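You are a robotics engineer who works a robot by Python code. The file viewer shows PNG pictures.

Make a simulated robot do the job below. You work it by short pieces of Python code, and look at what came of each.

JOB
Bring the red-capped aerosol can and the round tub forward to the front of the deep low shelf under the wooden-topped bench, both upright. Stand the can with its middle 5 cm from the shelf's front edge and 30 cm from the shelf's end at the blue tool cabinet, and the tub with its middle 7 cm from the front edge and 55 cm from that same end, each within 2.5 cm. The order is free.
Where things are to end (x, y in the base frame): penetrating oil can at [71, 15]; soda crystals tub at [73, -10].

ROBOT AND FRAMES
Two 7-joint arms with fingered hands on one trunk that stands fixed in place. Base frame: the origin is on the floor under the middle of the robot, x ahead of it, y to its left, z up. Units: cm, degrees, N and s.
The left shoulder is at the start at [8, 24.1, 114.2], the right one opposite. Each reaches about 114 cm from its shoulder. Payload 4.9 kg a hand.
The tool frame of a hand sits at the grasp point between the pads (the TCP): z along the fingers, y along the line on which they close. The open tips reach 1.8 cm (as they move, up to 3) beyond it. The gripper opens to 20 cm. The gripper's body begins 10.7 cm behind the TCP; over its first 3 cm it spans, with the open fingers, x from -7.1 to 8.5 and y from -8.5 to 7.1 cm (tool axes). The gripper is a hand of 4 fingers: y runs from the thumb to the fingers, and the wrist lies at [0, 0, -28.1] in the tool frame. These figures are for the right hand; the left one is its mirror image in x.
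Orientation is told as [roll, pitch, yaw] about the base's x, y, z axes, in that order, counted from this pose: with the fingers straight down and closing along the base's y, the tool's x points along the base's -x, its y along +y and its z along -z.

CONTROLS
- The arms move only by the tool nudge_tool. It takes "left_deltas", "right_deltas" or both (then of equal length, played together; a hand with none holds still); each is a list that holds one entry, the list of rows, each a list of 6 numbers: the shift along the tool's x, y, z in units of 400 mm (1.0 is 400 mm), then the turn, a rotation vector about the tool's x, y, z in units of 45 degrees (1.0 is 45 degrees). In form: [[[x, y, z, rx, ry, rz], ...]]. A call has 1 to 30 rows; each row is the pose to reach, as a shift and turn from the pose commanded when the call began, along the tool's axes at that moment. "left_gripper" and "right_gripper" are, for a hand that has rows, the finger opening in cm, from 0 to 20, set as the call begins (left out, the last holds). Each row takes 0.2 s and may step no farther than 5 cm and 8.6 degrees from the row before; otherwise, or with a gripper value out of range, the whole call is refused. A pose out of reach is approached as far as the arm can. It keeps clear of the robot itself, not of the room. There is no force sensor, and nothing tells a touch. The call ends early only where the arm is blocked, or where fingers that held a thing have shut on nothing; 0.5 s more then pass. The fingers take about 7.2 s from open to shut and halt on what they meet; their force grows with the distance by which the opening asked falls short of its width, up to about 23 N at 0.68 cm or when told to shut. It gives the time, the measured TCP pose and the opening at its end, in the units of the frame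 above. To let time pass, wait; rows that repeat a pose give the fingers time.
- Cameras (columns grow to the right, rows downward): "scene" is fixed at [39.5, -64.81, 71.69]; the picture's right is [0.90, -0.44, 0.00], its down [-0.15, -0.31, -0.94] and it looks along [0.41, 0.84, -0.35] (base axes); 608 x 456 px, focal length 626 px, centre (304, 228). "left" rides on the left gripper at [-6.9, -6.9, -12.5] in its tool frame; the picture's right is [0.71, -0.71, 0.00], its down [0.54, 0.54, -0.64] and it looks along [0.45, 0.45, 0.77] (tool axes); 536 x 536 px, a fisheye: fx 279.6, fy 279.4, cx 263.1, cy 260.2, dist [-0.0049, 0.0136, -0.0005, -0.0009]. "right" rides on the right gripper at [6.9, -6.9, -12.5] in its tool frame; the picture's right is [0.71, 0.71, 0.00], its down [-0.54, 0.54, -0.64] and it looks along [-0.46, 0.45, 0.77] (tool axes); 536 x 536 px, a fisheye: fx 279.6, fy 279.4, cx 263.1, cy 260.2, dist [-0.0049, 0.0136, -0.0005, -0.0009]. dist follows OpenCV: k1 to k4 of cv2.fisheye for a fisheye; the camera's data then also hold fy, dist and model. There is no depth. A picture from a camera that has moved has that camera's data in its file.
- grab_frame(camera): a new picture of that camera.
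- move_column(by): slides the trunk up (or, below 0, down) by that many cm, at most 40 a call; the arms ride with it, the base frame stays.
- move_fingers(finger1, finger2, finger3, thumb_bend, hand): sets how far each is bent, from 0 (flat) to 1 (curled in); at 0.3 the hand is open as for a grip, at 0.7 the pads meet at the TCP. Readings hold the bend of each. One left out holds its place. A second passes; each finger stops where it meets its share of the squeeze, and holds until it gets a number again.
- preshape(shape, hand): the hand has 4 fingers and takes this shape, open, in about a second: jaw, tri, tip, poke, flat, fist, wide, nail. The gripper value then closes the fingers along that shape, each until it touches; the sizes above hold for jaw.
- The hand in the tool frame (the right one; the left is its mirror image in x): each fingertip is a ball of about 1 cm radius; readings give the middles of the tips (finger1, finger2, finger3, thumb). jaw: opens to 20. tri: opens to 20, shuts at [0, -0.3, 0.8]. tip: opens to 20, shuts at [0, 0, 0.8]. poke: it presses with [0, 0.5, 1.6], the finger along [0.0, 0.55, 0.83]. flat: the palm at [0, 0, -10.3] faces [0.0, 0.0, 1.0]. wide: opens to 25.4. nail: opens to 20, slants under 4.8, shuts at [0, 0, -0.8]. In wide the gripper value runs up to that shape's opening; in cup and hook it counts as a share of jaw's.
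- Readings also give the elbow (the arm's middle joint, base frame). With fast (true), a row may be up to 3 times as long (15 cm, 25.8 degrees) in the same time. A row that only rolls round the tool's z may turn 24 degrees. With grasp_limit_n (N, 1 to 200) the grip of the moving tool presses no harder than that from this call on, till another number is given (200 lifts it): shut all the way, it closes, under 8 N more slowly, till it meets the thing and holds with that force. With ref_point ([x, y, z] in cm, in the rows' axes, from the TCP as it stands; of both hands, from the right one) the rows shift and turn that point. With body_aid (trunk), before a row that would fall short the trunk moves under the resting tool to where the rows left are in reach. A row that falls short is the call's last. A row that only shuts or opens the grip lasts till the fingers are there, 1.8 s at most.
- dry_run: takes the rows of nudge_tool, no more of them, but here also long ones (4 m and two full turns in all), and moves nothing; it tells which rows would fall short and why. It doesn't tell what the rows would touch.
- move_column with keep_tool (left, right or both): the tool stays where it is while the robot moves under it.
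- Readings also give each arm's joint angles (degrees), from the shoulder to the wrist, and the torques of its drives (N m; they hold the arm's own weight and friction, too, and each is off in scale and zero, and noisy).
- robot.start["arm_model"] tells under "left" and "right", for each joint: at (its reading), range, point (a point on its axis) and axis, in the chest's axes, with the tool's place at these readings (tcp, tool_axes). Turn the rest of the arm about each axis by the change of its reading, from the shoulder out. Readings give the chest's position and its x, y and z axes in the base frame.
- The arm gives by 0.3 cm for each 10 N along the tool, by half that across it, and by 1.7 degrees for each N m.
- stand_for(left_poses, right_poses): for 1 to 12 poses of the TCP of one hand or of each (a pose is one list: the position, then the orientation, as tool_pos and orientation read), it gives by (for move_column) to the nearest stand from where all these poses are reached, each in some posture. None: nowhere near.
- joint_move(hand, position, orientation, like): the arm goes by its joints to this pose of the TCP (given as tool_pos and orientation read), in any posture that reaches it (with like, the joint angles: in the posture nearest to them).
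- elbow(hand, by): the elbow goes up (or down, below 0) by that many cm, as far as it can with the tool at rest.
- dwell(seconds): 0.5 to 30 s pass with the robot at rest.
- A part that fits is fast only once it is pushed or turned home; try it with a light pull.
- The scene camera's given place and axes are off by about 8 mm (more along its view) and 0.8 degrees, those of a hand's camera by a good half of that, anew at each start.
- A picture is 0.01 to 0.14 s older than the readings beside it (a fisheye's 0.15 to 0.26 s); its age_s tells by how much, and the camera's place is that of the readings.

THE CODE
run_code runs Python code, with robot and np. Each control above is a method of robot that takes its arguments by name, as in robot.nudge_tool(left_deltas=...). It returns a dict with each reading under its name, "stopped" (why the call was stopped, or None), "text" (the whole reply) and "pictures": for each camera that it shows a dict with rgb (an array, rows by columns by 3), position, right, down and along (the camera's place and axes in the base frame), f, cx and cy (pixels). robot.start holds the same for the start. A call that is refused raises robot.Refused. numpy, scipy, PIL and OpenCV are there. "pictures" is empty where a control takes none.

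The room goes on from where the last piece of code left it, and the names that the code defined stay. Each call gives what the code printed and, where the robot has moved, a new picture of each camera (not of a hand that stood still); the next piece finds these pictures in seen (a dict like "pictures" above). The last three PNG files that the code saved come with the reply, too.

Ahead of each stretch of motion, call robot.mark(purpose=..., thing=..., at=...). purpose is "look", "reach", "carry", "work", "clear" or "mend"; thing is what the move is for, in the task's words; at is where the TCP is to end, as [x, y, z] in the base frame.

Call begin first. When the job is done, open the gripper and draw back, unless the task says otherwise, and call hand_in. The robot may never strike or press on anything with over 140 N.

Request:
begin()

```text
The code runs in /workdir/runs/start0.
time_s: 0.0
left_tool_pos: [54.25, 22.62, 54.48]
left_orientation: [0.0, 0.1, 0.0]
left_grip_width: 19.99
left_shape: jaw
left_bend: [0.3, 0.3, 0.3, 0.3]
left_fingertips: [[-10.96, -0.05, 0.86], [0.05, 10.97, 0.81], [11.01, 0.05, 0.77], [0.05, -10.97, 0.73]]
left_joint angles: [-1.8, 3.2, -0.1, 110.8, 0.0, -113.9, 91.9]
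left_joint torques: [-0.33, 16.42, 1.18, 12.08, 0.09, -0.05, 0.03]
left_elbow: [14.78, 23.62, 69.62]
right_tool_pos: [52.71, -25.58, 53.03]
right_orientation: [0.1, 0.1, 0.0]
right_grip_width: 19.95
right_shape: jaw
right_bend: [0.3, 0.3, 0.3, 0.3]
right_fingertips: [[10.88, 0.06, 0.9], [0.05, 10.89, 0.81], [-10.92, -0.09, 0.78], [0.08, -10.99, 0.79]]
right_joint angles: [8.5, 0.9, -6.6, 111.2, 0.1, -112.0, -91.8]
right_joint torques: [0.54, 21.09, -0.15, 13.27, -0.1, -0.01, -0.07]
right_elbow: [12.99, -24.38, 69.85]
trunk travel left (down, up): [-16.0, 68.0]
chest position: [0.31, -0.05, 114.15]
chest axes: [[1.0, 0.0, -0.0028], [0.0, 1.0, 0.0001], [0.0028, -0.0001, 1.0]]
at 0 s; pictures: scene, right, left
```

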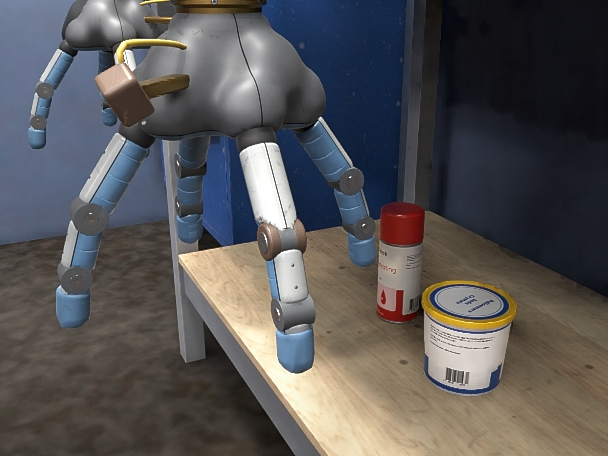

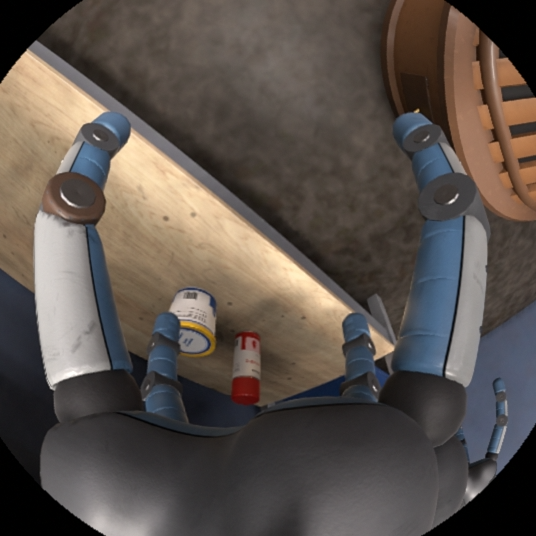

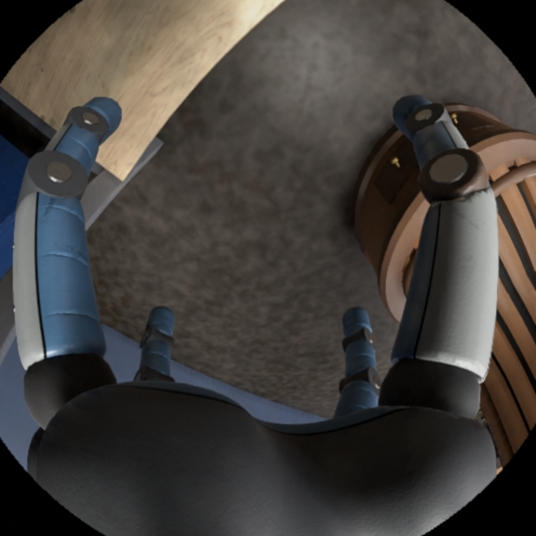

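```python
import json
from PIL import Image
s=robot.start
for k,v in s.items():
    if k not in('pictures','text'): print(k,v)
for c,p in s['pictures'].items():
    print(c,{k:v for k,v in p.items() if k!='rgb'})
    Image.fromarray(p['rgb']).resize((p['rgb'].shape[1]*2,p['rgb'].shape[0]*2),Image.LANCZOS).save(f's_{c}.png')
```

```text
stopped None
time_s 0.0
left_tool_pos [54.25, 22.62, 54.48]
left_orientation [0.0, 0.1, 0.0]
left_grip_width 19.99
left_shape jaw
left_bend [0.3, 0.3, 0.3, 0.3]
left_fingertips [[-10.96, -0.05, 0.86], [0.05, 10.97, 0.81], [11.01, 0.05, 0.77], [0.05, -10.97, 0.73]]
left_joint angles [-1.8, 3.2, -0.1, 110.8, 0.0, -113.9, 91.9]
left_joint torques [-0.33, 16.42, 1.18, 12.08, 0.09, -0.05, 0.03]
left_elbow [14.78, 23.62, 69.62]
right_tool_pos [52.71, -25.58, 53.03]
right_orientation [0.1, 0.1, 0.0]
right_grip_width 19.95
right_shape jaw
right_bend [0.3, 0.3, 0.3, 0.3]
right_fingertips [[10.88, 0.06, 0.9], [0.05, 10.89, 0.81], [-10.92, -0.09, 0.78], [0.08, -10.99, 0.79]]
right_joint angles [8.5, 0.9, -6.6, 111.2, 0.1, -112.0, -91.8]
right_joint torques [0.54, 21.09, -0.15, 13.27, -0.1, -0.01, -0.07]
right_elbow [12.99, -24.38, 69.85]
trunk travel left (down, up) [-16.0, 68.0]
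chest position [0.31, -0.05, 114.15]
chest axes [[1.0, 0.0, -0.0028], [0.0, 1.0, 0.0001], [0.0028, -0.0001, 1.0]]
arm_model {'left': {'at': [-1.79, 3.16, -0.08, 110.8, 0.0, -113.86, 91.88], 'range': [[-107.0, 107.0], [-66.0, 124.0], [-147.0, 147.0], [2.0, 147.0], [-164.0, 164.0], [-115.0, 115.0], [-172.0, 172.0]], 'point': [[7.64, 24.1, 11.07], [7.67, 24.1, 0.03], [8.45, 24.08, -13.36], [14.4, 23.89, -44.37], [28.14, 23.44, -42.75], [53.74, 22.6, -31.28], [53.78, 22.6, -38.28]], 'axis': [[-0.0028, 0.0001, 1.0], [-0.0313, -0.9995, 0.0], [-0.058, 0.0018, 0.9983], [-0.0327, -0.9995, -0.0001], [-0.9122, 0.0299, -0.4087], [-0.0327, -0.9995, -0.0001], [-0.0047, 0.0, 1.0]], 'slides': [False, False, False, False, False, False, False], 'tcp': [53.88, 22.6, -59.35], 'tool_axes': [[-1.0, 0.0, -0.0047], [0.0, 1.0, 0.0], [0.0047, 0.0, -1.0]]}, 'right': {'at': [8.45, 0.86, -6.6, 111.23, 0.11, -111.98, -91.81], 'range': [[-107.0, 107.0], [-66.0, 124.0], [-147.0, 147.0], [2.0, 147.0], [-164.0, 164.0], [-115.0, 115.0], [-172.0, 172.0]], 'point': [[7.64, -24.08, 11.07], [7.67, -24.08, 0.04], [7.91, -24.12, -13.38], [12.6, -24.32, -44.6], [26.39, -24.76, -43.43], [52.35, -25.59, -32.8], [52.39, -25.59, -39.8]], 'axis': [[0.0028, -0.0001, -1.0], [-0.147, -0.9891, -0.0003], [0.0176, -0.0023, -0.9998], [-0.0323, -0.9995, 0.0017], [0.9251, -0.0293, 0.3786], [-0.0316, -0.9995, -0.0001], [0.0046, 0.0, -1.0]], 'slides': [False, False, False, False, False, False, False], 'tcp': [52.49, -25.59, -60.87], 'tool_axes': [[-1.0, 0.0, -0.0046], [0.0, 1.0, 0.0], [0.0046, 0.0, -1.0]]}}
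scene {'position': array([ 39.5 , -64.81,  71.69]), 'right': array([ 0.8988, -0.4384,  0.    ]), 'down': array([-0.1513, -0.3102, -0.9385]), 'along': array([ 0.4115,  0.8435, -0.3452]), 'f': 626.4, 'cx': 304.0, 'cy': 228.0, 'age_s': 0.087}
right {'position': array([ 45.96, -32.46,  65.66]), 'right': array([-0.7066,  0.7076,  0.0008]), 'down': array([0.5426, 0.5412, 0.6425]), 'along': array([ 0.4541,  0.4544, -0.7663]), 'f': 279.6, 'cx': 263.1, 'cy': 260.2, 'fy': 279.4, 'dist': array([-0.0049,  0.0136, -0.0005, -0.0009]), 'model': 'fisheye', 'age_s': 0.19}
left {'position': array([61.17, 15.69, 67.08]), 'right': array([-7.072e-01, -7.070e-01,  7.000e-04]), 'down': array([-0.5407,  0.5413,  0.6439]), 'along': array([-0.4557,  0.455 , -0.7651]), 'f': 279.6, 'cx': 263.1, 'cy': 260.2, 'fy': 279.4, 'dist': array([-0.0049,  0.0136, -0.0005, -0.0009]), 'model': 'fisheye', 'age_s': 0.177}
at 0 s; pictures: s_scene.png, s_right.png, s_left.png
```

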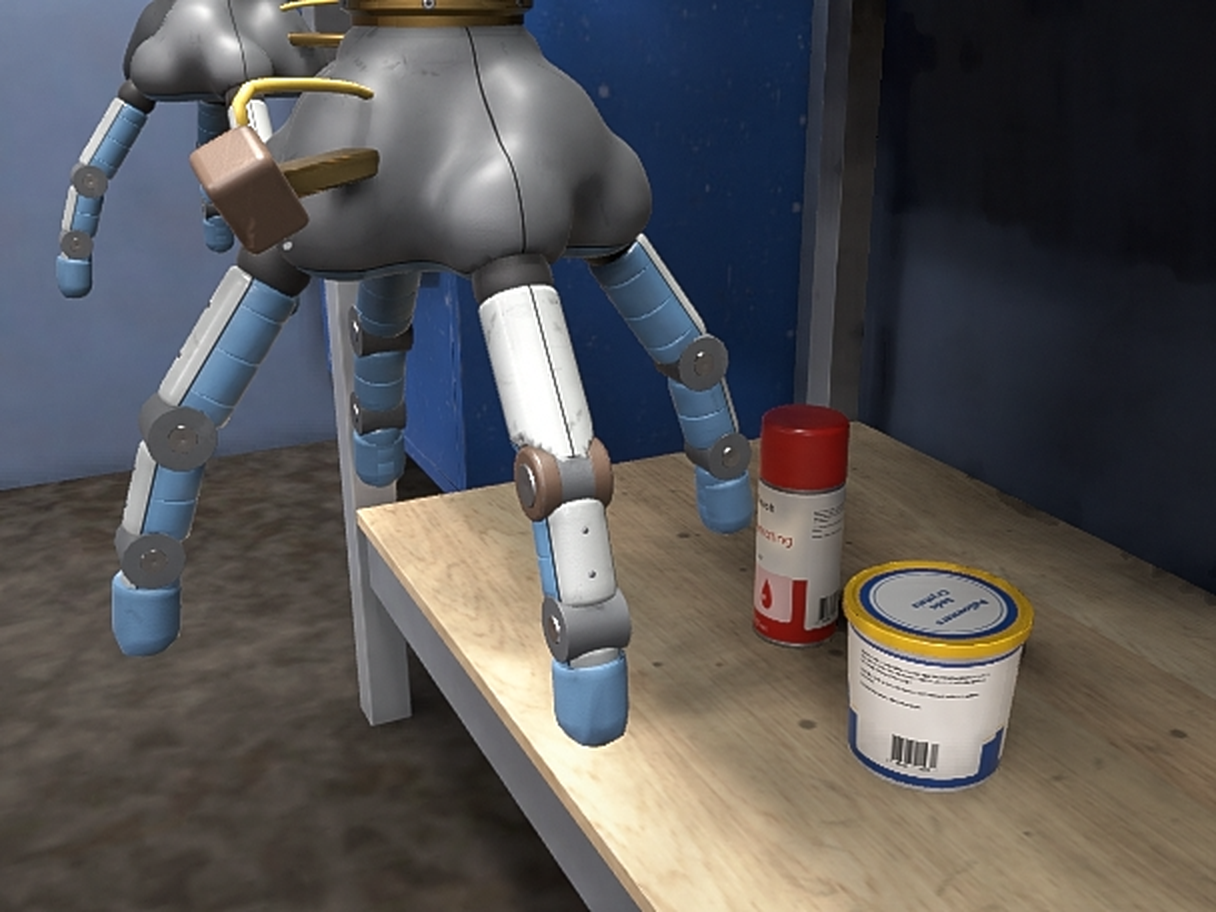

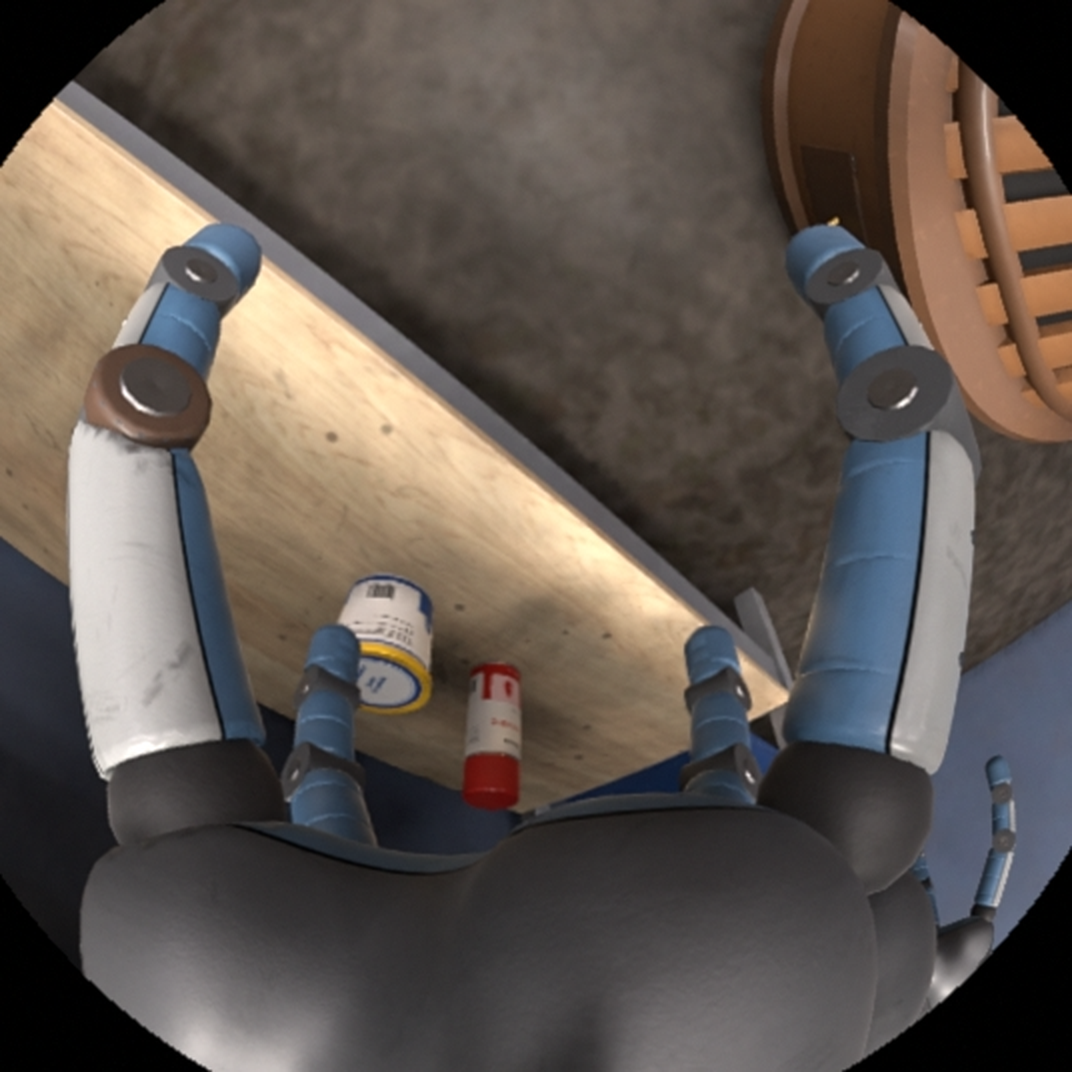

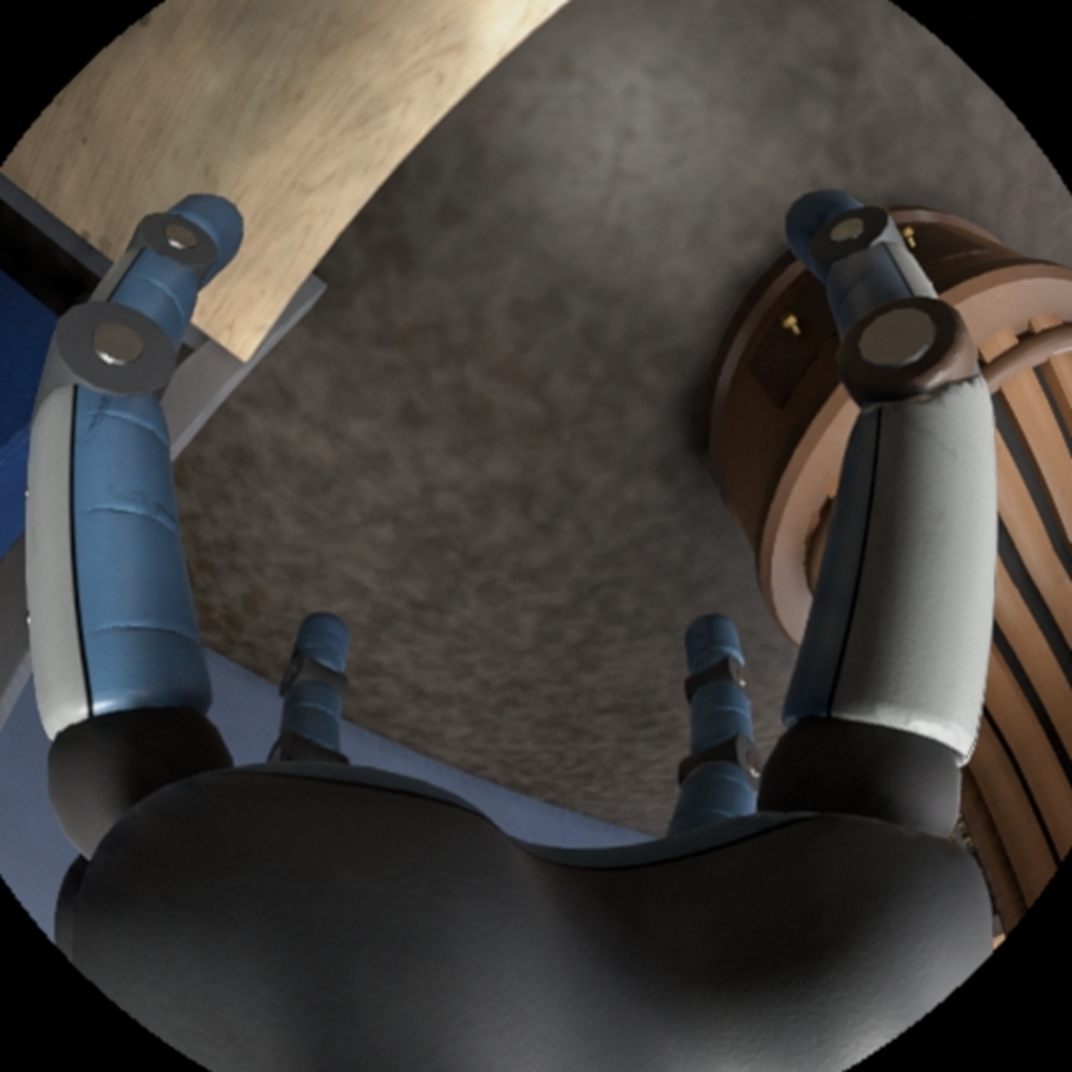

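```python
import cv2
from scipy.spatial.transform import Rotation as Rot
def ray(p,u,v):
    if p.get('model')=='fisheye':
        K=np.array([[p['f'],0,p['cx']],[0,p['fy'],p['cy']],[0,0,1.]])
        x=(u-p['cx'])/p['f']; y=(v-p['cy'])/p['fy']; td=np.hypot(x,y); k=p['dist']; t=td
        for _ in range(20):
            t=td/(1+k[0]*t**2+k[1]*t**4+k[2]*t**6+k[3]*t**8)
        d=np.array([x/td*np.sin(t),y/td*np.sin(t),np.cos(t)])
    else:
        d=np.array([(u-p['cx'])/p['f'],(v-p['cy'])/p['f'],1])
    w=d[0]*np.array(p['right'])+d[1]*np.array(p['down'])+d[2]*np.array(p['along'])
    return np.array(p['position'],float),w/np.linalg.norm(w)
def proj(p,X):
    X=np.atleast_2d(np.array(X,float))-p['position']
    c=np.stack([X@p['right'],X@p['down'],X@p['along']],1)
    if p.get('model')=='fisheye':
        r=np.hypot(c[:,0],c[:,1]); t=np.arctan2(r,c[:,2]);k=p['dist']
        td=t*(1+k[0]*t**2+k[1]*t**4+k[2]*t**6+k[3]*t**8)
        return np.stack([p['cx']+p['f']*td*c[:,0]/r,p['cy']+p['fy']*td*c[:,1]/r],1)
    return np.stack([p['cx']+p['f']*c[:,0]/c[:,2],p['cy']+p['f']*c[:,1]/c[:,2]],1)
def tri(*rs):
    A=np.zeros((3,3));b=np.zeros(3)
    for o,d in rs:
        M=np.eye(3)-np.outer(d,d);A+=M;b+=M@o
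    X=np.linalg.solve(A,b)
    return X.round(2),[round(float(np.linalg.norm(np.cross(X-o,d))),2) for o,d in rs]
def onz(r,z):
    o,d=r; return (o+d*(z-o[2])/d[2]).round(2)
def onx(r,x):
    o,d=r; return (o+d*(x-o[0])/d[0]).round(2)
def ony(r,y):
    o,d=r; return (o+d*(y-o[1])/d[1]).round(2)
P0=s['pictures'];S=P0['scene'];R0=P0['right'];L0=P0['left']
h=lambda p,u,v:ray(p,u/2-.25,v/2-.25)
print('corner',tri(h(S,358,511),h(R0,790,695),h(L0,247,362)))
print('corner',tri(h(S,358,511),h(L0,247,362)))
print('can top',tri(h(S,805,418),h(R0,490,792)))
print('tub top',tri(h(S,938,601),h(R0,378,683)))
print('back corner',tri(h(S,858,422),h(R0,522,812)))
print('knot',tri(h(S,807,724),h(R0,459,607)))
print('leg foot',tri(h(S,372,727),h(L0,327,288),h(R0,753,588)))
for z in (24,26,28,30):
    print(z,[onz(h(S,*q),z) for q in[(358,511),(642,910),(858,422),(1214,590)]],[onz(h(R0,*q),z) for q in[(57,97),(500,450),(790,695)]],[onz(h(L0,*q),z) for q in[(247,362),(570,0)]])
def crop(p,box,sc,name):
    im=Image.fromarray(p['rgb']).crop(box);im.resize((im.width*sc,im.height*sc),Image.BICUBIC).save(name)
crop(S,(360,190,540,410),5,'c1.png');crop(R0,(150,270,290,420),7,'c2.png')
```

```text
corner (array([66.37, 44.91, 25.09]), [0.42, 0.53, 0.22])
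corner (array([66.24, 44.63, 25.67]), [0.11, 0.11])
can top (array([88.48,  4.44, 43.29]), [0.51, 0.51])
tub top (array([ 89.02, -10.33,  35.88]), [0.16, 0.16])
back corner (array([124.21,  44.29,  25.79]), [0.36, 0.36])
knot (array([83.17, -5.56, 26.03]), [0.01, 0.01])
leg foot (array([66.27, 45.49,  1.39]), [0.08, 0.37, 0.29])
24 [array([67.32, 48.56, 24.  ]), array([ 66.01, -14.71,  24.  ]), array([128.3 ,  49.39,  24.  ]), array([128.39,  -0.69,  24.  ])] [array([ 65.73, -67.04,  24.  ]), array([ 66.52, -15.21,  24.  ]), array([66.78, 45.85, 24.  ])] [array([66.33, 45.84, 24.  ]), array([66.18,  6.48, 24.  ])]
26 [array([66.15, 43.8 , 26.  ]), array([ 64.9 , -16.81,  26.  ]), array([124.58,  44.6 ,  26.  ]), array([124.66,  -3.38,  26.  ])] [array([ 64.78, -65.38,  26.  ]), array([ 65.54, -16.04,  26.  ]), array([65.78, 42.09, 26.  ])] [array([66.09, 44.44, 26.  ]), array([65.95,  6.91, 26.  ])]
28 [array([64.99, 39.05, 28.  ]), array([ 63.79, -18.92,  28.  ]), array([120.85,  39.81,  28.  ]), array([120.93,  -6.07,  28.  ])] [array([ 63.83, -63.72,  28.  ]), array([ 64.55, -16.87,  28.  ]), array([64.78, 38.33, 28.  ])] [array([65.85, 43.04, 28.  ]), array([65.71,  7.33, 28.  ])]
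30 [array([63.82, 34.3 , 30.  ]), array([ 62.68, -21.02,  30.  ]), array([117.13,  35.02,  30.  ]), array([117.2 ,  -8.76,  30.  ])] [array([ 62.88, -62.06,  30.  ]), array([ 63.56, -17.69,  30.  ]), array([63.78, 34.57, 30.  ])] [array([65.61, 41.64, 30.  ]), array([65.48,  7.76, 30.  ])]
at 0 s; pictures: c1.png, c2.png
```

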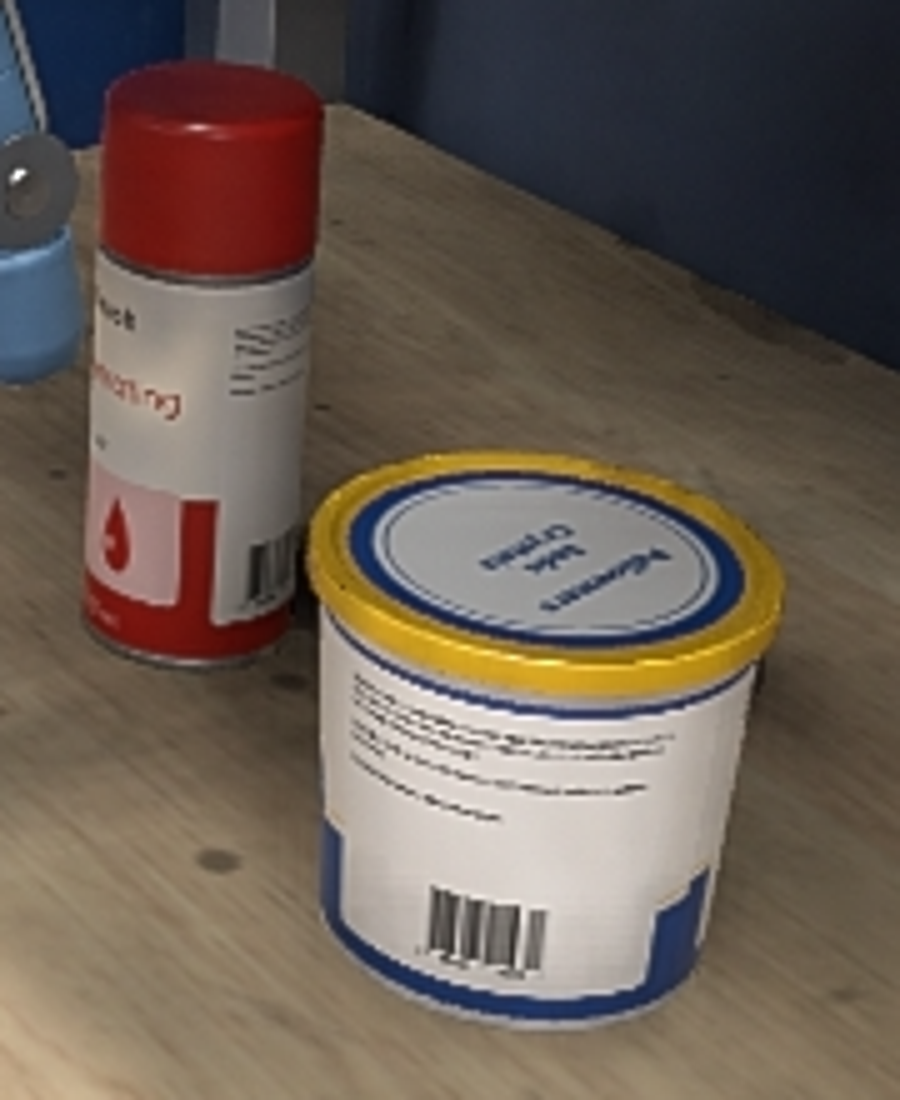

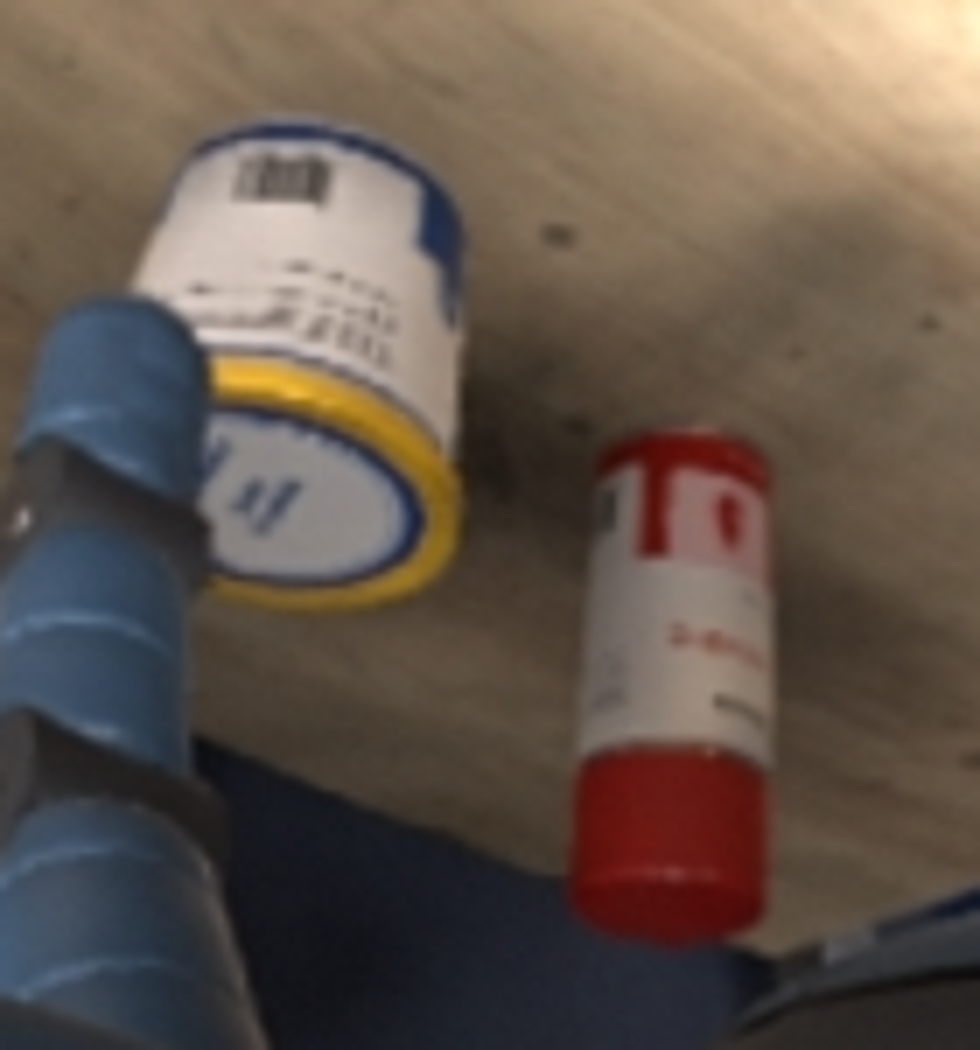

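```python
from scipy.optimize import least_squares
from PIL import ImageDraw
R00=np.diag([-1.,1,-1])
def o2R(o): return Rot.from_euler('xyz',o,degrees=True).as_matrix()@R00
def R2o(R): return Rot.from_matrix(R@R00.T).as_euler('xyz',degrees=True)
def mkR(tilt,yaw,roll):
    # tilt from straight down towards ahead, heading yaw, roll about tool z
    return Rot.from_euler('z',yaw,degrees=True).as_matrix()@Rot.from_euler('y',-tilt,degrees=True).as_matrix()@R00@Rot.from_euler('z',roll,degrees=True).as_matrix()
c1=lambda u,v:(360+u/5-.5,190+v/5-.5)
c2=lambda u,v:(150+u/7-.5,270+v/7-.5)
def circ(p,pts,z):
    Q=np.array([onz(ray(p,*q),z)[:2] for q in pts])
    f=least_squares(lambda a:np.linalg.norm(Q-a[:2],axis=1)-a[2],[*Q.mean(0),4]);return f.x.round(2),np.abs(f.fun).max().round(2)
for z in (35.3,35.8,36.3):
    print('lid',z,circ(S,[c1(*q) for q in[(310,535),(345,485),(420,456),(500,450),(600,463),(700,497),(765,545),(783,590),(745,638),(660,660),(560,662),(450,640),(360,598)]],z),
      circ(R0,[c2(*q) for q in[(215,598),(300,610),(380,600),(440,565),(455,520),(420,460),(330,405),(230,383)]],z))
for z in (25,25.5,26):
    print('tub foot',z,circ(S,[c1(*q) for q in[(325,925),(360,972),(440,1012),(540,1028),(620,1020),(680,990),(698,955)]],z),circ(R0,[c2(*q) for q in[(185,160),(230,128),(300,116),(380,135),(440,180),(467,235)]],z))
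    print('can foot',z,circ(S,[c1(*q) for q in[(83,622),(105,648),(150,665),(200,669),(250,662),(288,638)]],z))
print('can sides',[ (lambda r:np.cross(np.array([88.5,4.4])-r[0][:2],r[1][:2]/np.linalg.norm(r[1][:2])).round(2))(ray(p,*q)) for p,q in [(S,c1(92,380)),(S,c1(307,380)),(R0,c2(580,680)),(R0,c2(776,680))]])
print('cap lower edge',onx(ray(S,*c1(205,277)),88.5-3.2*.58))
print('finger1 joints',[ (ony(h(S,*q),yy)-np.array([52.71,-25.58,53.03])).round(2) for q,yy in [((268,288),-25.58),((180,437),-26.8),((152,560),-26.7),((145,625),-25.58)]])
print('robot base',[onz(h(L0,*q),z) for q,z in [((705,430),0),((757,580),25)]],[onz(h(R0,763,100),0)])
Rc=mkR(78,-12,45); print(Rc.round(2),'cam',Rc@[-6.9,-6.9,-12.5]); 
Rc2=mkR(78,-12,-45); print('cam',Rc2@[-6.9,-6.9,-12.5])
for R in (Rc,Rc2):
    print(robot.stand_for(left_poses=[[88,4.5,33,*R2o(R)],[70.5,15,33,*R2o(R)],[61,17,37,*R2o(R)]])['text'])
for t in (8,12,15,20,25):
    print(t,robot.stand_for(right_poses=[[88.6,-10.3,32.5,*R2o(mkR(t,10,0))],[72.6,-10,32.5,*R2o(mkR(t,10,0))]])['text'])
```

```text
lid 35.3 (array([90.16, -9.04,  5.93]), np.float64(0.16)) (array([ 90.28, -10.47,   6.06]), np.float64(0.1))
lid 35.8 (array([89.47, -9.81,  5.85]), np.float64(0.15)) (array([ 89.55, -10.83,   5.96]), np.float64(0.09))
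lid 36.3 (array([ 88.77, -10.57,   5.77]), np.float64(0.15)) (array([ 88.82, -11.19,   5.86]), np.float64(0.09))
tub foot 25 (array([89.36, -9.9 ,  4.89]), np.float64(0.05)) (array([ 89.22, -10.67,   4.76]), np.float64(0.06))
can foot 25 (array([91.17,  7.9 ,  3.27]), np.float64(0.05))
tub foot 25.5 (array([ 88.82, -10.5 ,   4.83]), np.float64(0.06)) (array([ 88.68, -10.94,   4.7 ]), np.float64(0.06))
can foot 25.5 (array([90.61,  7.11,  3.23]), np.float64(0.05))
tub foot 26 (array([ 88.28, -11.09,   4.78]), np.float64(0.06)) (array([ 88.16, -11.2 ,   4.65]), np.float64(0.07))
can foot 26 (array([90.06,  6.33,  3.19]), np.float64(0.04))
can sides [np.float64(2.91), np.float64(-3.26), np.float64(-2.83), np.float64(3.4)]
cap lower edge [86.64  1.48 39.69]
finger1 joints [array([-5.88,  0.  , 10.11]), array([-9.16, -1.22,  6.07]), array([-10.42,  -1.12,   2.18]), array([-10.82,   0.  ,  -0.53])]
robot base [array([15.18, 25.45,  0.  ]), array([10.9, 28.2, 25. ])] [array([ 22.87, -18.19,   0.  ])]
[[ 0.    0.29  0.96]
 [ 0.72  0.66 -0.2 ]
 [-0.69  0.69 -0.21]] cam [-13.98847669  -7.00273224   2.59889614]
cam [-9.97517606  2.12028913 12.1437324 ]
by: None
by: None
8 by: None
12 by: None
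15 by: None
20 by: None
25 by: None
at 0 s; pictures: scene
```

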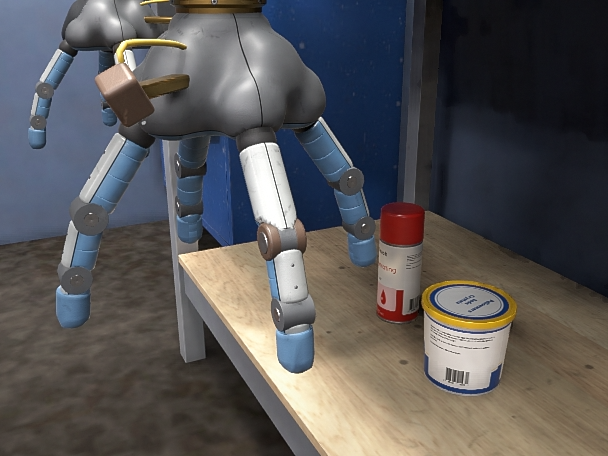

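```python
def sf(hand,p,R):
    return robot.stand_for(**{hand+'_poses':[[*map(float,p),*map(float,R2o(R))]]}).get('by')
for t in (90,78,65,55,45,30):
    print('L',t,[[sf('left',p,mkR(t,-12,r)) for p in ([90,7,33],[90,7,37],[70.5,15,33],[61,17,37])] for r in (45,-45)])
for t in (10,20,30,40,50,60,75):
    print('R',t,[sf('right',p,mkR(t,10,0)) for p in ([88.6,-10.6,32.5],[88,-10.6,35],[72.6,-10,32.5])])
```

```text
L 90 [[None, None, -10.0, -10.0], [None, None, -10.0, -10.0]]
L 78 [[None, None, -10.0, -10.0], [None, None, -10.0, -10.0]]
L 65 [[None, -10.0, -10.0, -10.0], [None, -10.0, -10.0, -10.0]]
L 55 [[-10.0, -10.0, -10.0, 0.0], [-10.0, -10.0, -10.0, 0.0]]
L 45 [[-10.0, -10.0, -10.0, 0.0], [-10.0, -10.0, -10.0, 0.0]]
L 30 [[None, -10.0, -10.0, 0.0], [None, -10.0, -10.0, 0.0]]
R 10 [None, None, -10.0]
R 20 [None, None, -10.0]
R 30 [None, -10.0, -10.0]
R 40 [-10.0, -10.0, -10.0]
R 50 [-10.0, -10.0, -10.0]
R 60 [-10.0, -10.0, -10.0]
R 75 [None, None, -10.0]
at 0 s; pictures: scene
```

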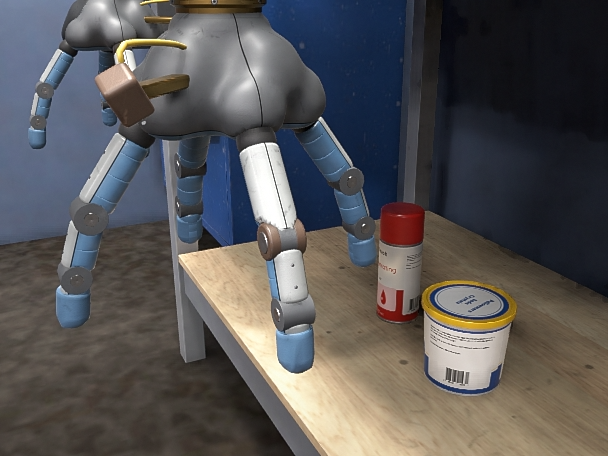

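```python
from scipy.spatial.transform import Slerp
last=dict(s)
def pose(hand,r=None):
    r=r or last
    return np.array(r[hand+'_tool_pos'],float),o2R(r[hand+'_orientation'])
def torows(p0,Rz,poses):
    return [[*map(float,Rz.T@(np.array(p)-p0)/40),*map(float,Rot.from_matrix(Rz.T@R).as_rotvec(degrees=True)/45)] for p,R in poses]
def dry(hand,poses,dz=0):
    p0,Rz=pose(hand)
    r=robot.dry_run(**{hand+'_deltas':[torows(p0,Rz,[(np.array(p,float)+[0,0,dz],R) for p,R in poses])]})
    return r
for t in (80,75):
  for roll in (45,-45):
    R=mkR(t,-12,roll)
    r=dry('left',[([66,14,37],mkR(55,-8,roll*.7)),([79,9.2,35.5],R),([90,7,33],R),([90,7,35],R),([70.5,15,35],R),([70.5,15,33],R),([61,17,37],R)],16)
    print(t,roll,r['text'])
for t in (10,15,20,25):
    R=mkR(t,10,0)
    print(t,dry('right',[([83,-12,44],R),([88.6,-10.6,32],R),([88.6,-10.6,34],R),([72.6,-10,34],R),([72.6,-10,32],R),([68,-11,44],R)],16)['text'])
```

```text
80 45 every row is in reach
left fingertips at the last pose, as now bent (base frame): [[61.3, 8.9, 60.7], [64.6, 24.1, 60.7], [62.0, 24.7, 45.4], [58.7, 9.5, 45.3]]
80 -45 every row is in reach
left fingertips at the last pose, as now bent (base frame): [[64.6, 24.1, 60.7], [62.0, 24.7, 45.4], [58.7, 9.5, 45.3], [61.3, 8.9, 60.7]]
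75 45 every row is in reach
left fingertips at the last pose, as now bent (base frame): [[62.0, 8.8, 60.5], [65.2, 24.0, 60.5], [61.3, 24.8, 45.4], [58.1, 9.6, 45.4]]
75 -45 every row is in reach
left fingertips at the last pose, as now bent (base frame): [[65.2, 24.0, 60.5], [61.3, 24.8, 45.4], [58.1, 9.6, 45.4], [62.0, 8.8, 60.5]]
10 every row is in reach
right fingertips at the last pose, as now bent (base frame): [[57.6, -12.8, 57.4], [66.3, -0.2, 59.3], [78.7, -9.1, 61.2], [70.1, -21.8, 59.3]]
15 every row is in reach
right fingertips at the last pose, as now bent (base frame): [[57.9, -12.8, 56.5], [66.3, -0.2, 59.3], [78.6, -9.1, 62.1], [70.1, -21.8, 59.3]]
20 every row is in reach
right fingertips at the last pose, as now bent (base frame): [[58.2, -12.7, 55.6], [66.4, -0.2, 59.3], [78.4, -9.2, 63.1], [70.2, -21.8, 59.3]]
25 every row is in reach
right fingertips at the last pose, as now bent (base frame): [[58.6, -12.7, 54.7], [66.5, -0.2, 59.3], [78.1, -9.2, 64.0], [70.3, -21.8, 59.4]]
at 0 s; pictures: scene
```

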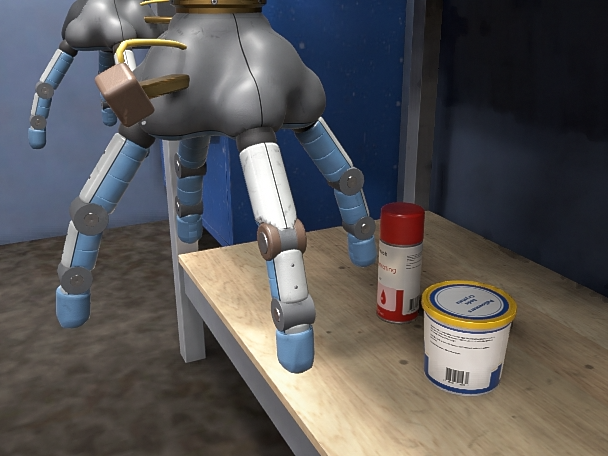

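```python
from scipy.interpolate import CubicSpline, PchipInterpolator
def path(hand,wps,vmax=3.0,wmax=7.5,nmin=3):
    p0,Rz=pose(hand)
    P=np.array([p0]+[np.array(p,float) for p,R in wps]);Rs=Rot.from_matrix([Rz]+[R for p,R in wps])
    c=[0]
    for i in range(len(wps)):
        c.append(c[-1]+max(np.linalg.norm(P[i+1]-P[i])/vmax,np.degrees((Rs[i].inv()*Rs[i+1]).magnitude())/wmax,1e-3))
    c=np.array(c);f=PchipInterpolator(c,P);sl=Slerp(c,Rs)
    n=max(nmin,int(np.ceil(c[-1])))
    while True:
        w=np.minimum(1,np.minimum(np.arange(1,n+1)/2.5,np.arange(n,0,-1)/3.0));u=np.clip(np.cumsum(w)/w.sum()*c[-1],0,c[-1])
        pp=f(np.r_[0,u]);rr=sl(np.r_[0,u])
        if np.linalg.norm(np.diff(pp,axis=0),axis=1).max()<=vmax*1.25 and np.degrees((rr[:-1].inv()*rr[1:]).magnitude()).max()<=min(8.4,wmax*1.1):break
        n+=1
    return [(pp[i],rr[i].as_matrix()) for i in range(1,n+1)]
def show(hand,r):
    print({k:v for k,v in r.items() if k.startswith(hand) or k in('stopped','time_s','chest position','trunk travel left (down, up)')})
def go(hand,wps,grip=None,vmax=3.0,wmax=7.5,nmin=3,**kw):
    global last
    p0,Rz=pose(hand);rows=torows(p0,Rz,path(hand,wps,vmax,wmax,nmin))
    a={hand+'_deltas':[rows],**kw}
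    if grip is not None:a[hand+'_gripper']=grip
    r=robot.nudge_tool(**a);last.update(r);print(len(rows),'rows');show(hand,r);return r
can=np.array([90.5,6.9]);Rc=mkR(80,-12,45)
pre=np.r_[can,33.8]-10.5*Rc[:,2]
robot.mark(purpose='reach',thing='red-capped aerosol can',at=[89.8,7.0,33.8])
r=robot.move_column(by=-16);last.update(r);print(r['text'])
if not r['stopped']:
    print(dry('left',[(pre,Rc)])['text'])
    r=go('left',[(pre,Rc)],grip=14)
```

```text
time_s: 2.5
left_tool_pos: [54.16, 22.59, 38.64]
left_orientation: [0.0, 0.1, 0.0]
left_grip_width: 19.99
left_shape: jaw
left_bend: [0.3, 0.3, 0.3, 0.3]
left_fingertips: [[-10.96, -0.05, 0.86], [0.05, 10.97, 0.81], [11.01, 0.05, 0.77], [0.05, -10.97, 0.73]]
left_joint angles: [-1.2, 3.2, -0.6, 110.7, 0.0, -113.8, 91.9]
left_joint torques: [-0.41, 16.32, 1.11, 12.89, 0.04, 0.14, 0.02]
left_elbow: [14.76, 24.16, 53.75]
right_tool_pos: [52.75, -25.56, 36.99]
right_orientation: [0.1, 0.1, 0.0]
right_grip_width: 19.95
right_shape: jaw
right_bend: [0.3, 0.3, 0.3, 0.3]
right_fingertips: [[10.88, 0.06, 0.9], [0.05, 10.89, 0.81], [-10.92, -0.09, 0.78], [0.08, -10.99, 0.79]]
right_joint angles: [6.3, 0.9, -4.5, 111.1, 0.1, -112.0, -91.8]
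right_joint torques: [0.69, 20.53, -0.35, 12.73, -0.06, 0.1, -0.06]
right_elbow: [12.71, -24.35, 53.53]
trunk travel left (down, up): [0.0, 84.0]
chest position: [0.28, -0.09, 98.26]
chest axes: [[1.0, 0.0, -0.0028], [0.0, 1.0, 0.0001], [0.0028, -0.0001, 1.0]]
every row is in reach
left fingertips at the last pose, as now bent (base frame): [[80.8, 1.0, 43.2], [84.1, 16.2, 43.2], [81.4, 16.8, 27.9], [78.2, 1.6, 27.8]]
14 rows
{'stopped': None, 'time_s': 7.0, 'left_tool_pos': [80.72, 9.04, 35.68], 'left_orientation': [76.0, -44.0, -92.0], 'left_grip_width': 13.9, 'left_shape': 'jaw', 'left_bend': [0.42, 0.42, 0.42, 0.42], 'left_fingertips': [[-7.85, -0.03, 0.81], [0.01, 7.87, 0.83], [7.9, 0.02, 0.78], [-0.03, -8.0, 0.92]], 'left_joint angles': [-43.3, 4.5, 34.8, 73.6, -43.1, 3.8, 84.9], 'left_joint torques': [-0.27, 15.63, 0.08, 14.11, 0.12, 1.65, 0.13], 'left_elbow': [14.47, 21.16, 53.64], "left joints allow a turn about the tool's z of": [280.0, -190.0], 'trunk travel left (down, up)': [0.0, 84.0], 'chest position': [0.3, -0.12, 98.24]}
at 7 s; pictures: scene, right, left
```

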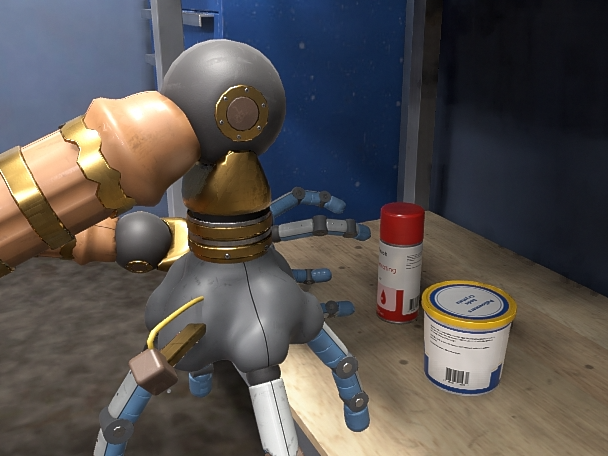

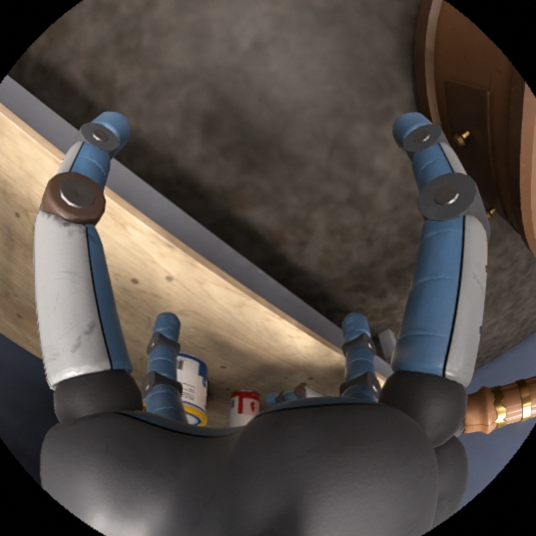

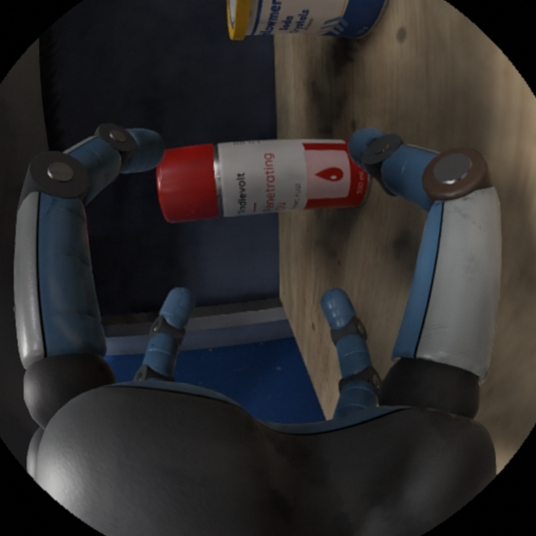

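```python
L1=robot.grab_frame(camera='left')['pictures']['left'];S1=seen['scene'];R1=seen['right']
print({k:v for k,v in L1.items() if k!='rgb'})
crop(L1,(140,0,420,240),4,'c1.png')
g=(255*(L1['rgb']/255.)**.5).astype(np.uint8);Image.fromarray(g).resize((1072,1072),Image.BICUBIC).save('c2.png')
crop(S1,(250,170,440,340),5,'c3.png')
```

```text
{'position': array([66.47,  1.79, 37.86]), 'right': array([-0.1712,  0.0388, -0.9845]), 'down': array([-0.4638,  0.8784,  0.1152]), 'along': array([ 0.8693,  0.4764, -0.1324]), 'f': 279.6, 'cx': 263.1, 'cy': 260.2, 'fy': 279.4, 'dist': array([-0.0049,  0.0136, -0.0005, -0.0009]), 'model': 'fisheye', 'age_s': 0.178}
at 7 s; pictures: c1.png, c2.png, c3.png
```

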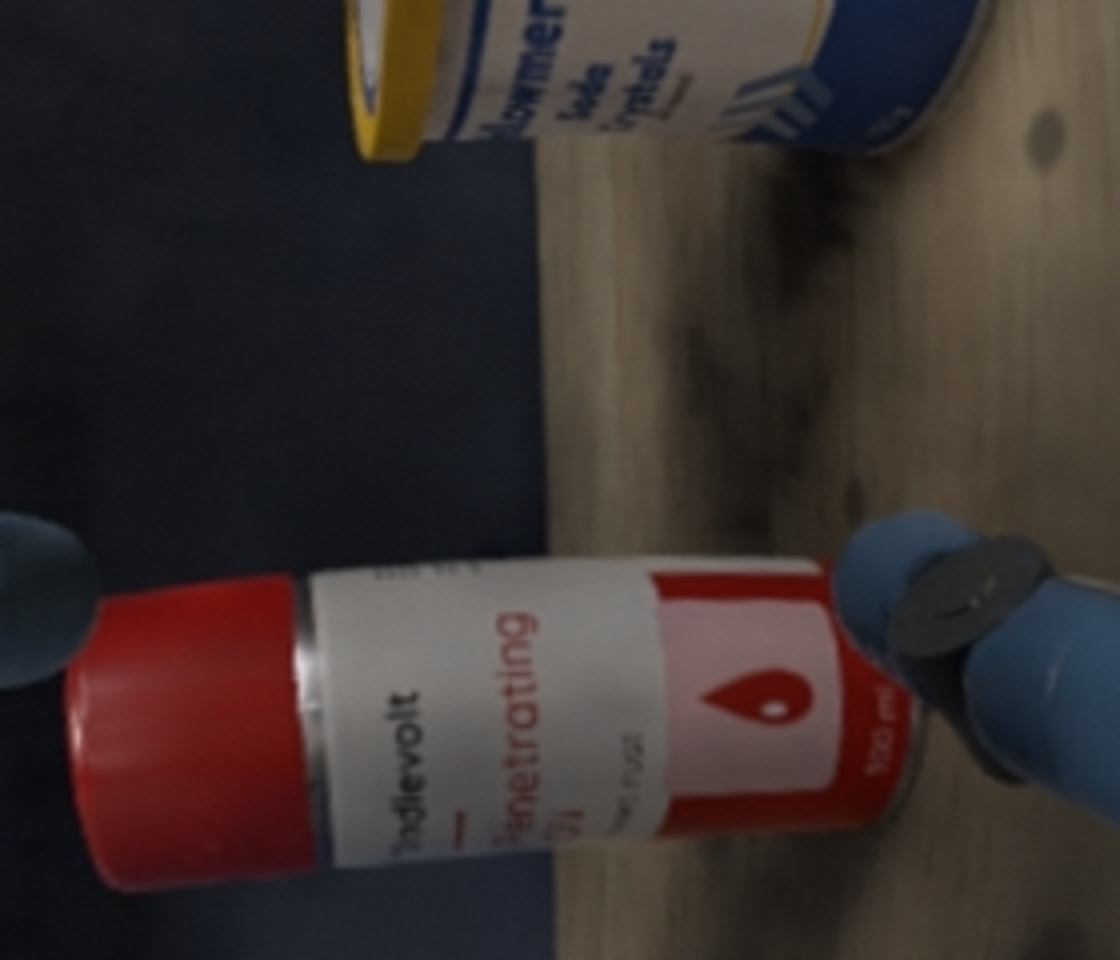

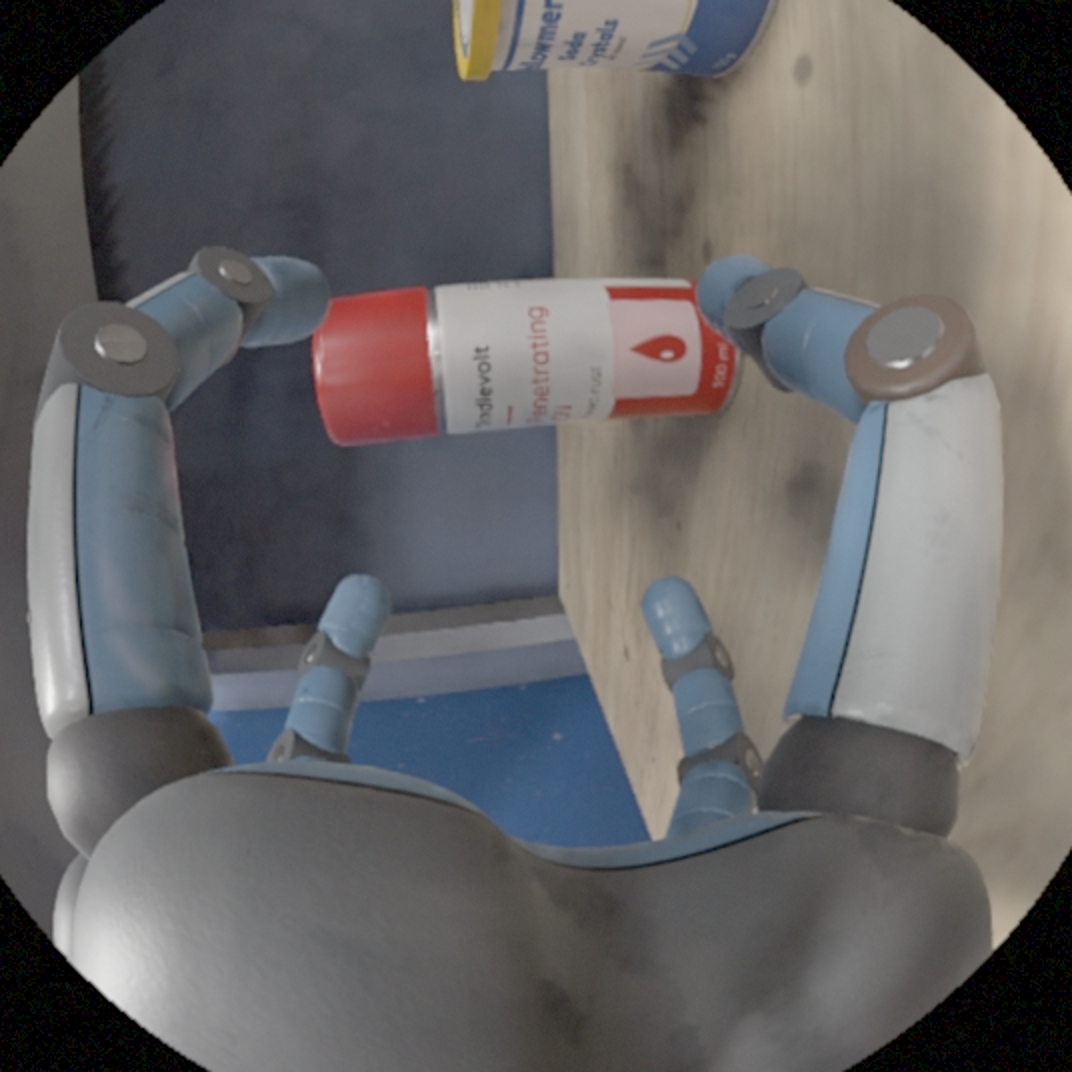

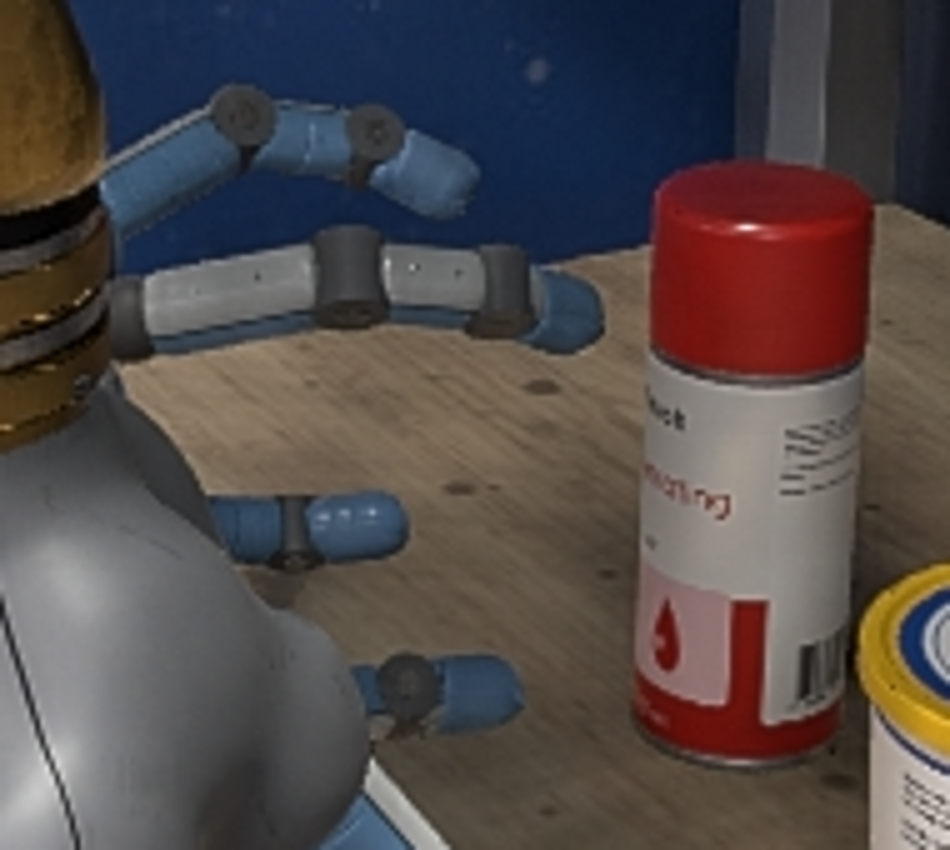

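```python
a1=lambda u,v:(140+u/4-.5,v/4-.5)
a3=lambda u,v:(250+u/5-.5,170+v/5-.5)
p,R=pose('left');tips=p+np.array(last['left_fingertips'])@R.T
print(tips.round(2));print('scene tips',((proj(S1,tips)-[250,170]+.5)*5).round(0));print('left tips',((proj(L1,tips)+.5)*2).round(0))
def sd(c,r): d=r[1][:2]/np.linalg.norm(r[1][:2]);e=np.array(c[:2])-r[0][:2];return abs(e[0]*d[1]-e[1]*d[0])
rs=[ray(S,*c1(92,380)),ray(S,*c1(307,380)),ray(L1,*a1(520,557)),ray(L1,*a1(540,850))]
f=least_squares(lambda a:[sd(a,r)-a[2] for r in rs],[90,7,3.2]);print('can',f.x.round(2),f.fun.round(2))
print('knot',tri(ray(S,*c1(217,860)),ray(L1,*a1(1046,140))), tri(ray(R0,*c2(557,235)),ray(L1,*a1(1046,140))))
print('drop',tri(ray(S1,*a3(660,640)),ray(L1,*a1(776,711))))
print('back corner',tri(h(S,858,422),h(L1,560,596)))
xf=f.x[0]-3.15
print('can top,cap edge,label top, foot',[onx(ray(L1,*a1(*q)),xf)[2] for q in[(68,730),(300,720),(322,720),(925,720)]])
print('underside back',[onx(h(L1,*q),125) for q in[(78,70),(83,180),(96,295)]])
print('tub foot',circ(L1,[a1(*q) for q in[(995,5),(975,55),(935,115),(880,155)]],25.5))
for q in [(385,162),(440,140),(600,138),(800,150)]:
    r_=ray(L1,*a1(*q));print(q,sd([88.8,-10.6],r_).round(2),onx(r_,90.3))
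```

```text
[[81.3   3.21 40.97]
 [83.61 14.11 41.02]
 [81.68 14.58 30.07]
 [79.48  3.51 29.96]]
scene tips [[557. 344.]
 [438. 214.]
 [371. 548.]
 [484. 715.]]
left tips [[314. 319.]
 [379. 608.]
 [675. 609.]
 [742. 314.]]
can [90.24  6.55  3.21] [-0.03 -0.02  0.02  0.03]
knot (array([83.38, -5.  , 25.43]), [0.25, 0.25]) (array([83.75, -5.15, 25.1 ]), [0.21, 0.21])
drop (array([87.18,  6.39, 28.98]), [0.3, 0.3])
back corner (array([126.63,  47.08,  24.74]), [0.21, 0.21])
can top,cap edge,label top, foot [np.float64(42.42), np.float64(38.08), np.float64(37.67), np.float64(25.18)]
underside back [array([125.  , -26.74,  74.98]), array([125.  , -13.44,  74.97]), array([125.  ,  -0.23,  75.23])]
tub foot (array([ 88.31, -11.28,   5.35]), np.float64(0.01))
(385, 162) 5.36 [90.3  -5.45 35.66]
(440, 140) 4.9 [90.3  -5.94 34.53]
(600, 138) 4.76 [90.3  -6.08 31.19]
(800, 150) 4.57 [90.3  -6.29 26.64]
at 7 s; pictures: none, as the robot has not moved
```

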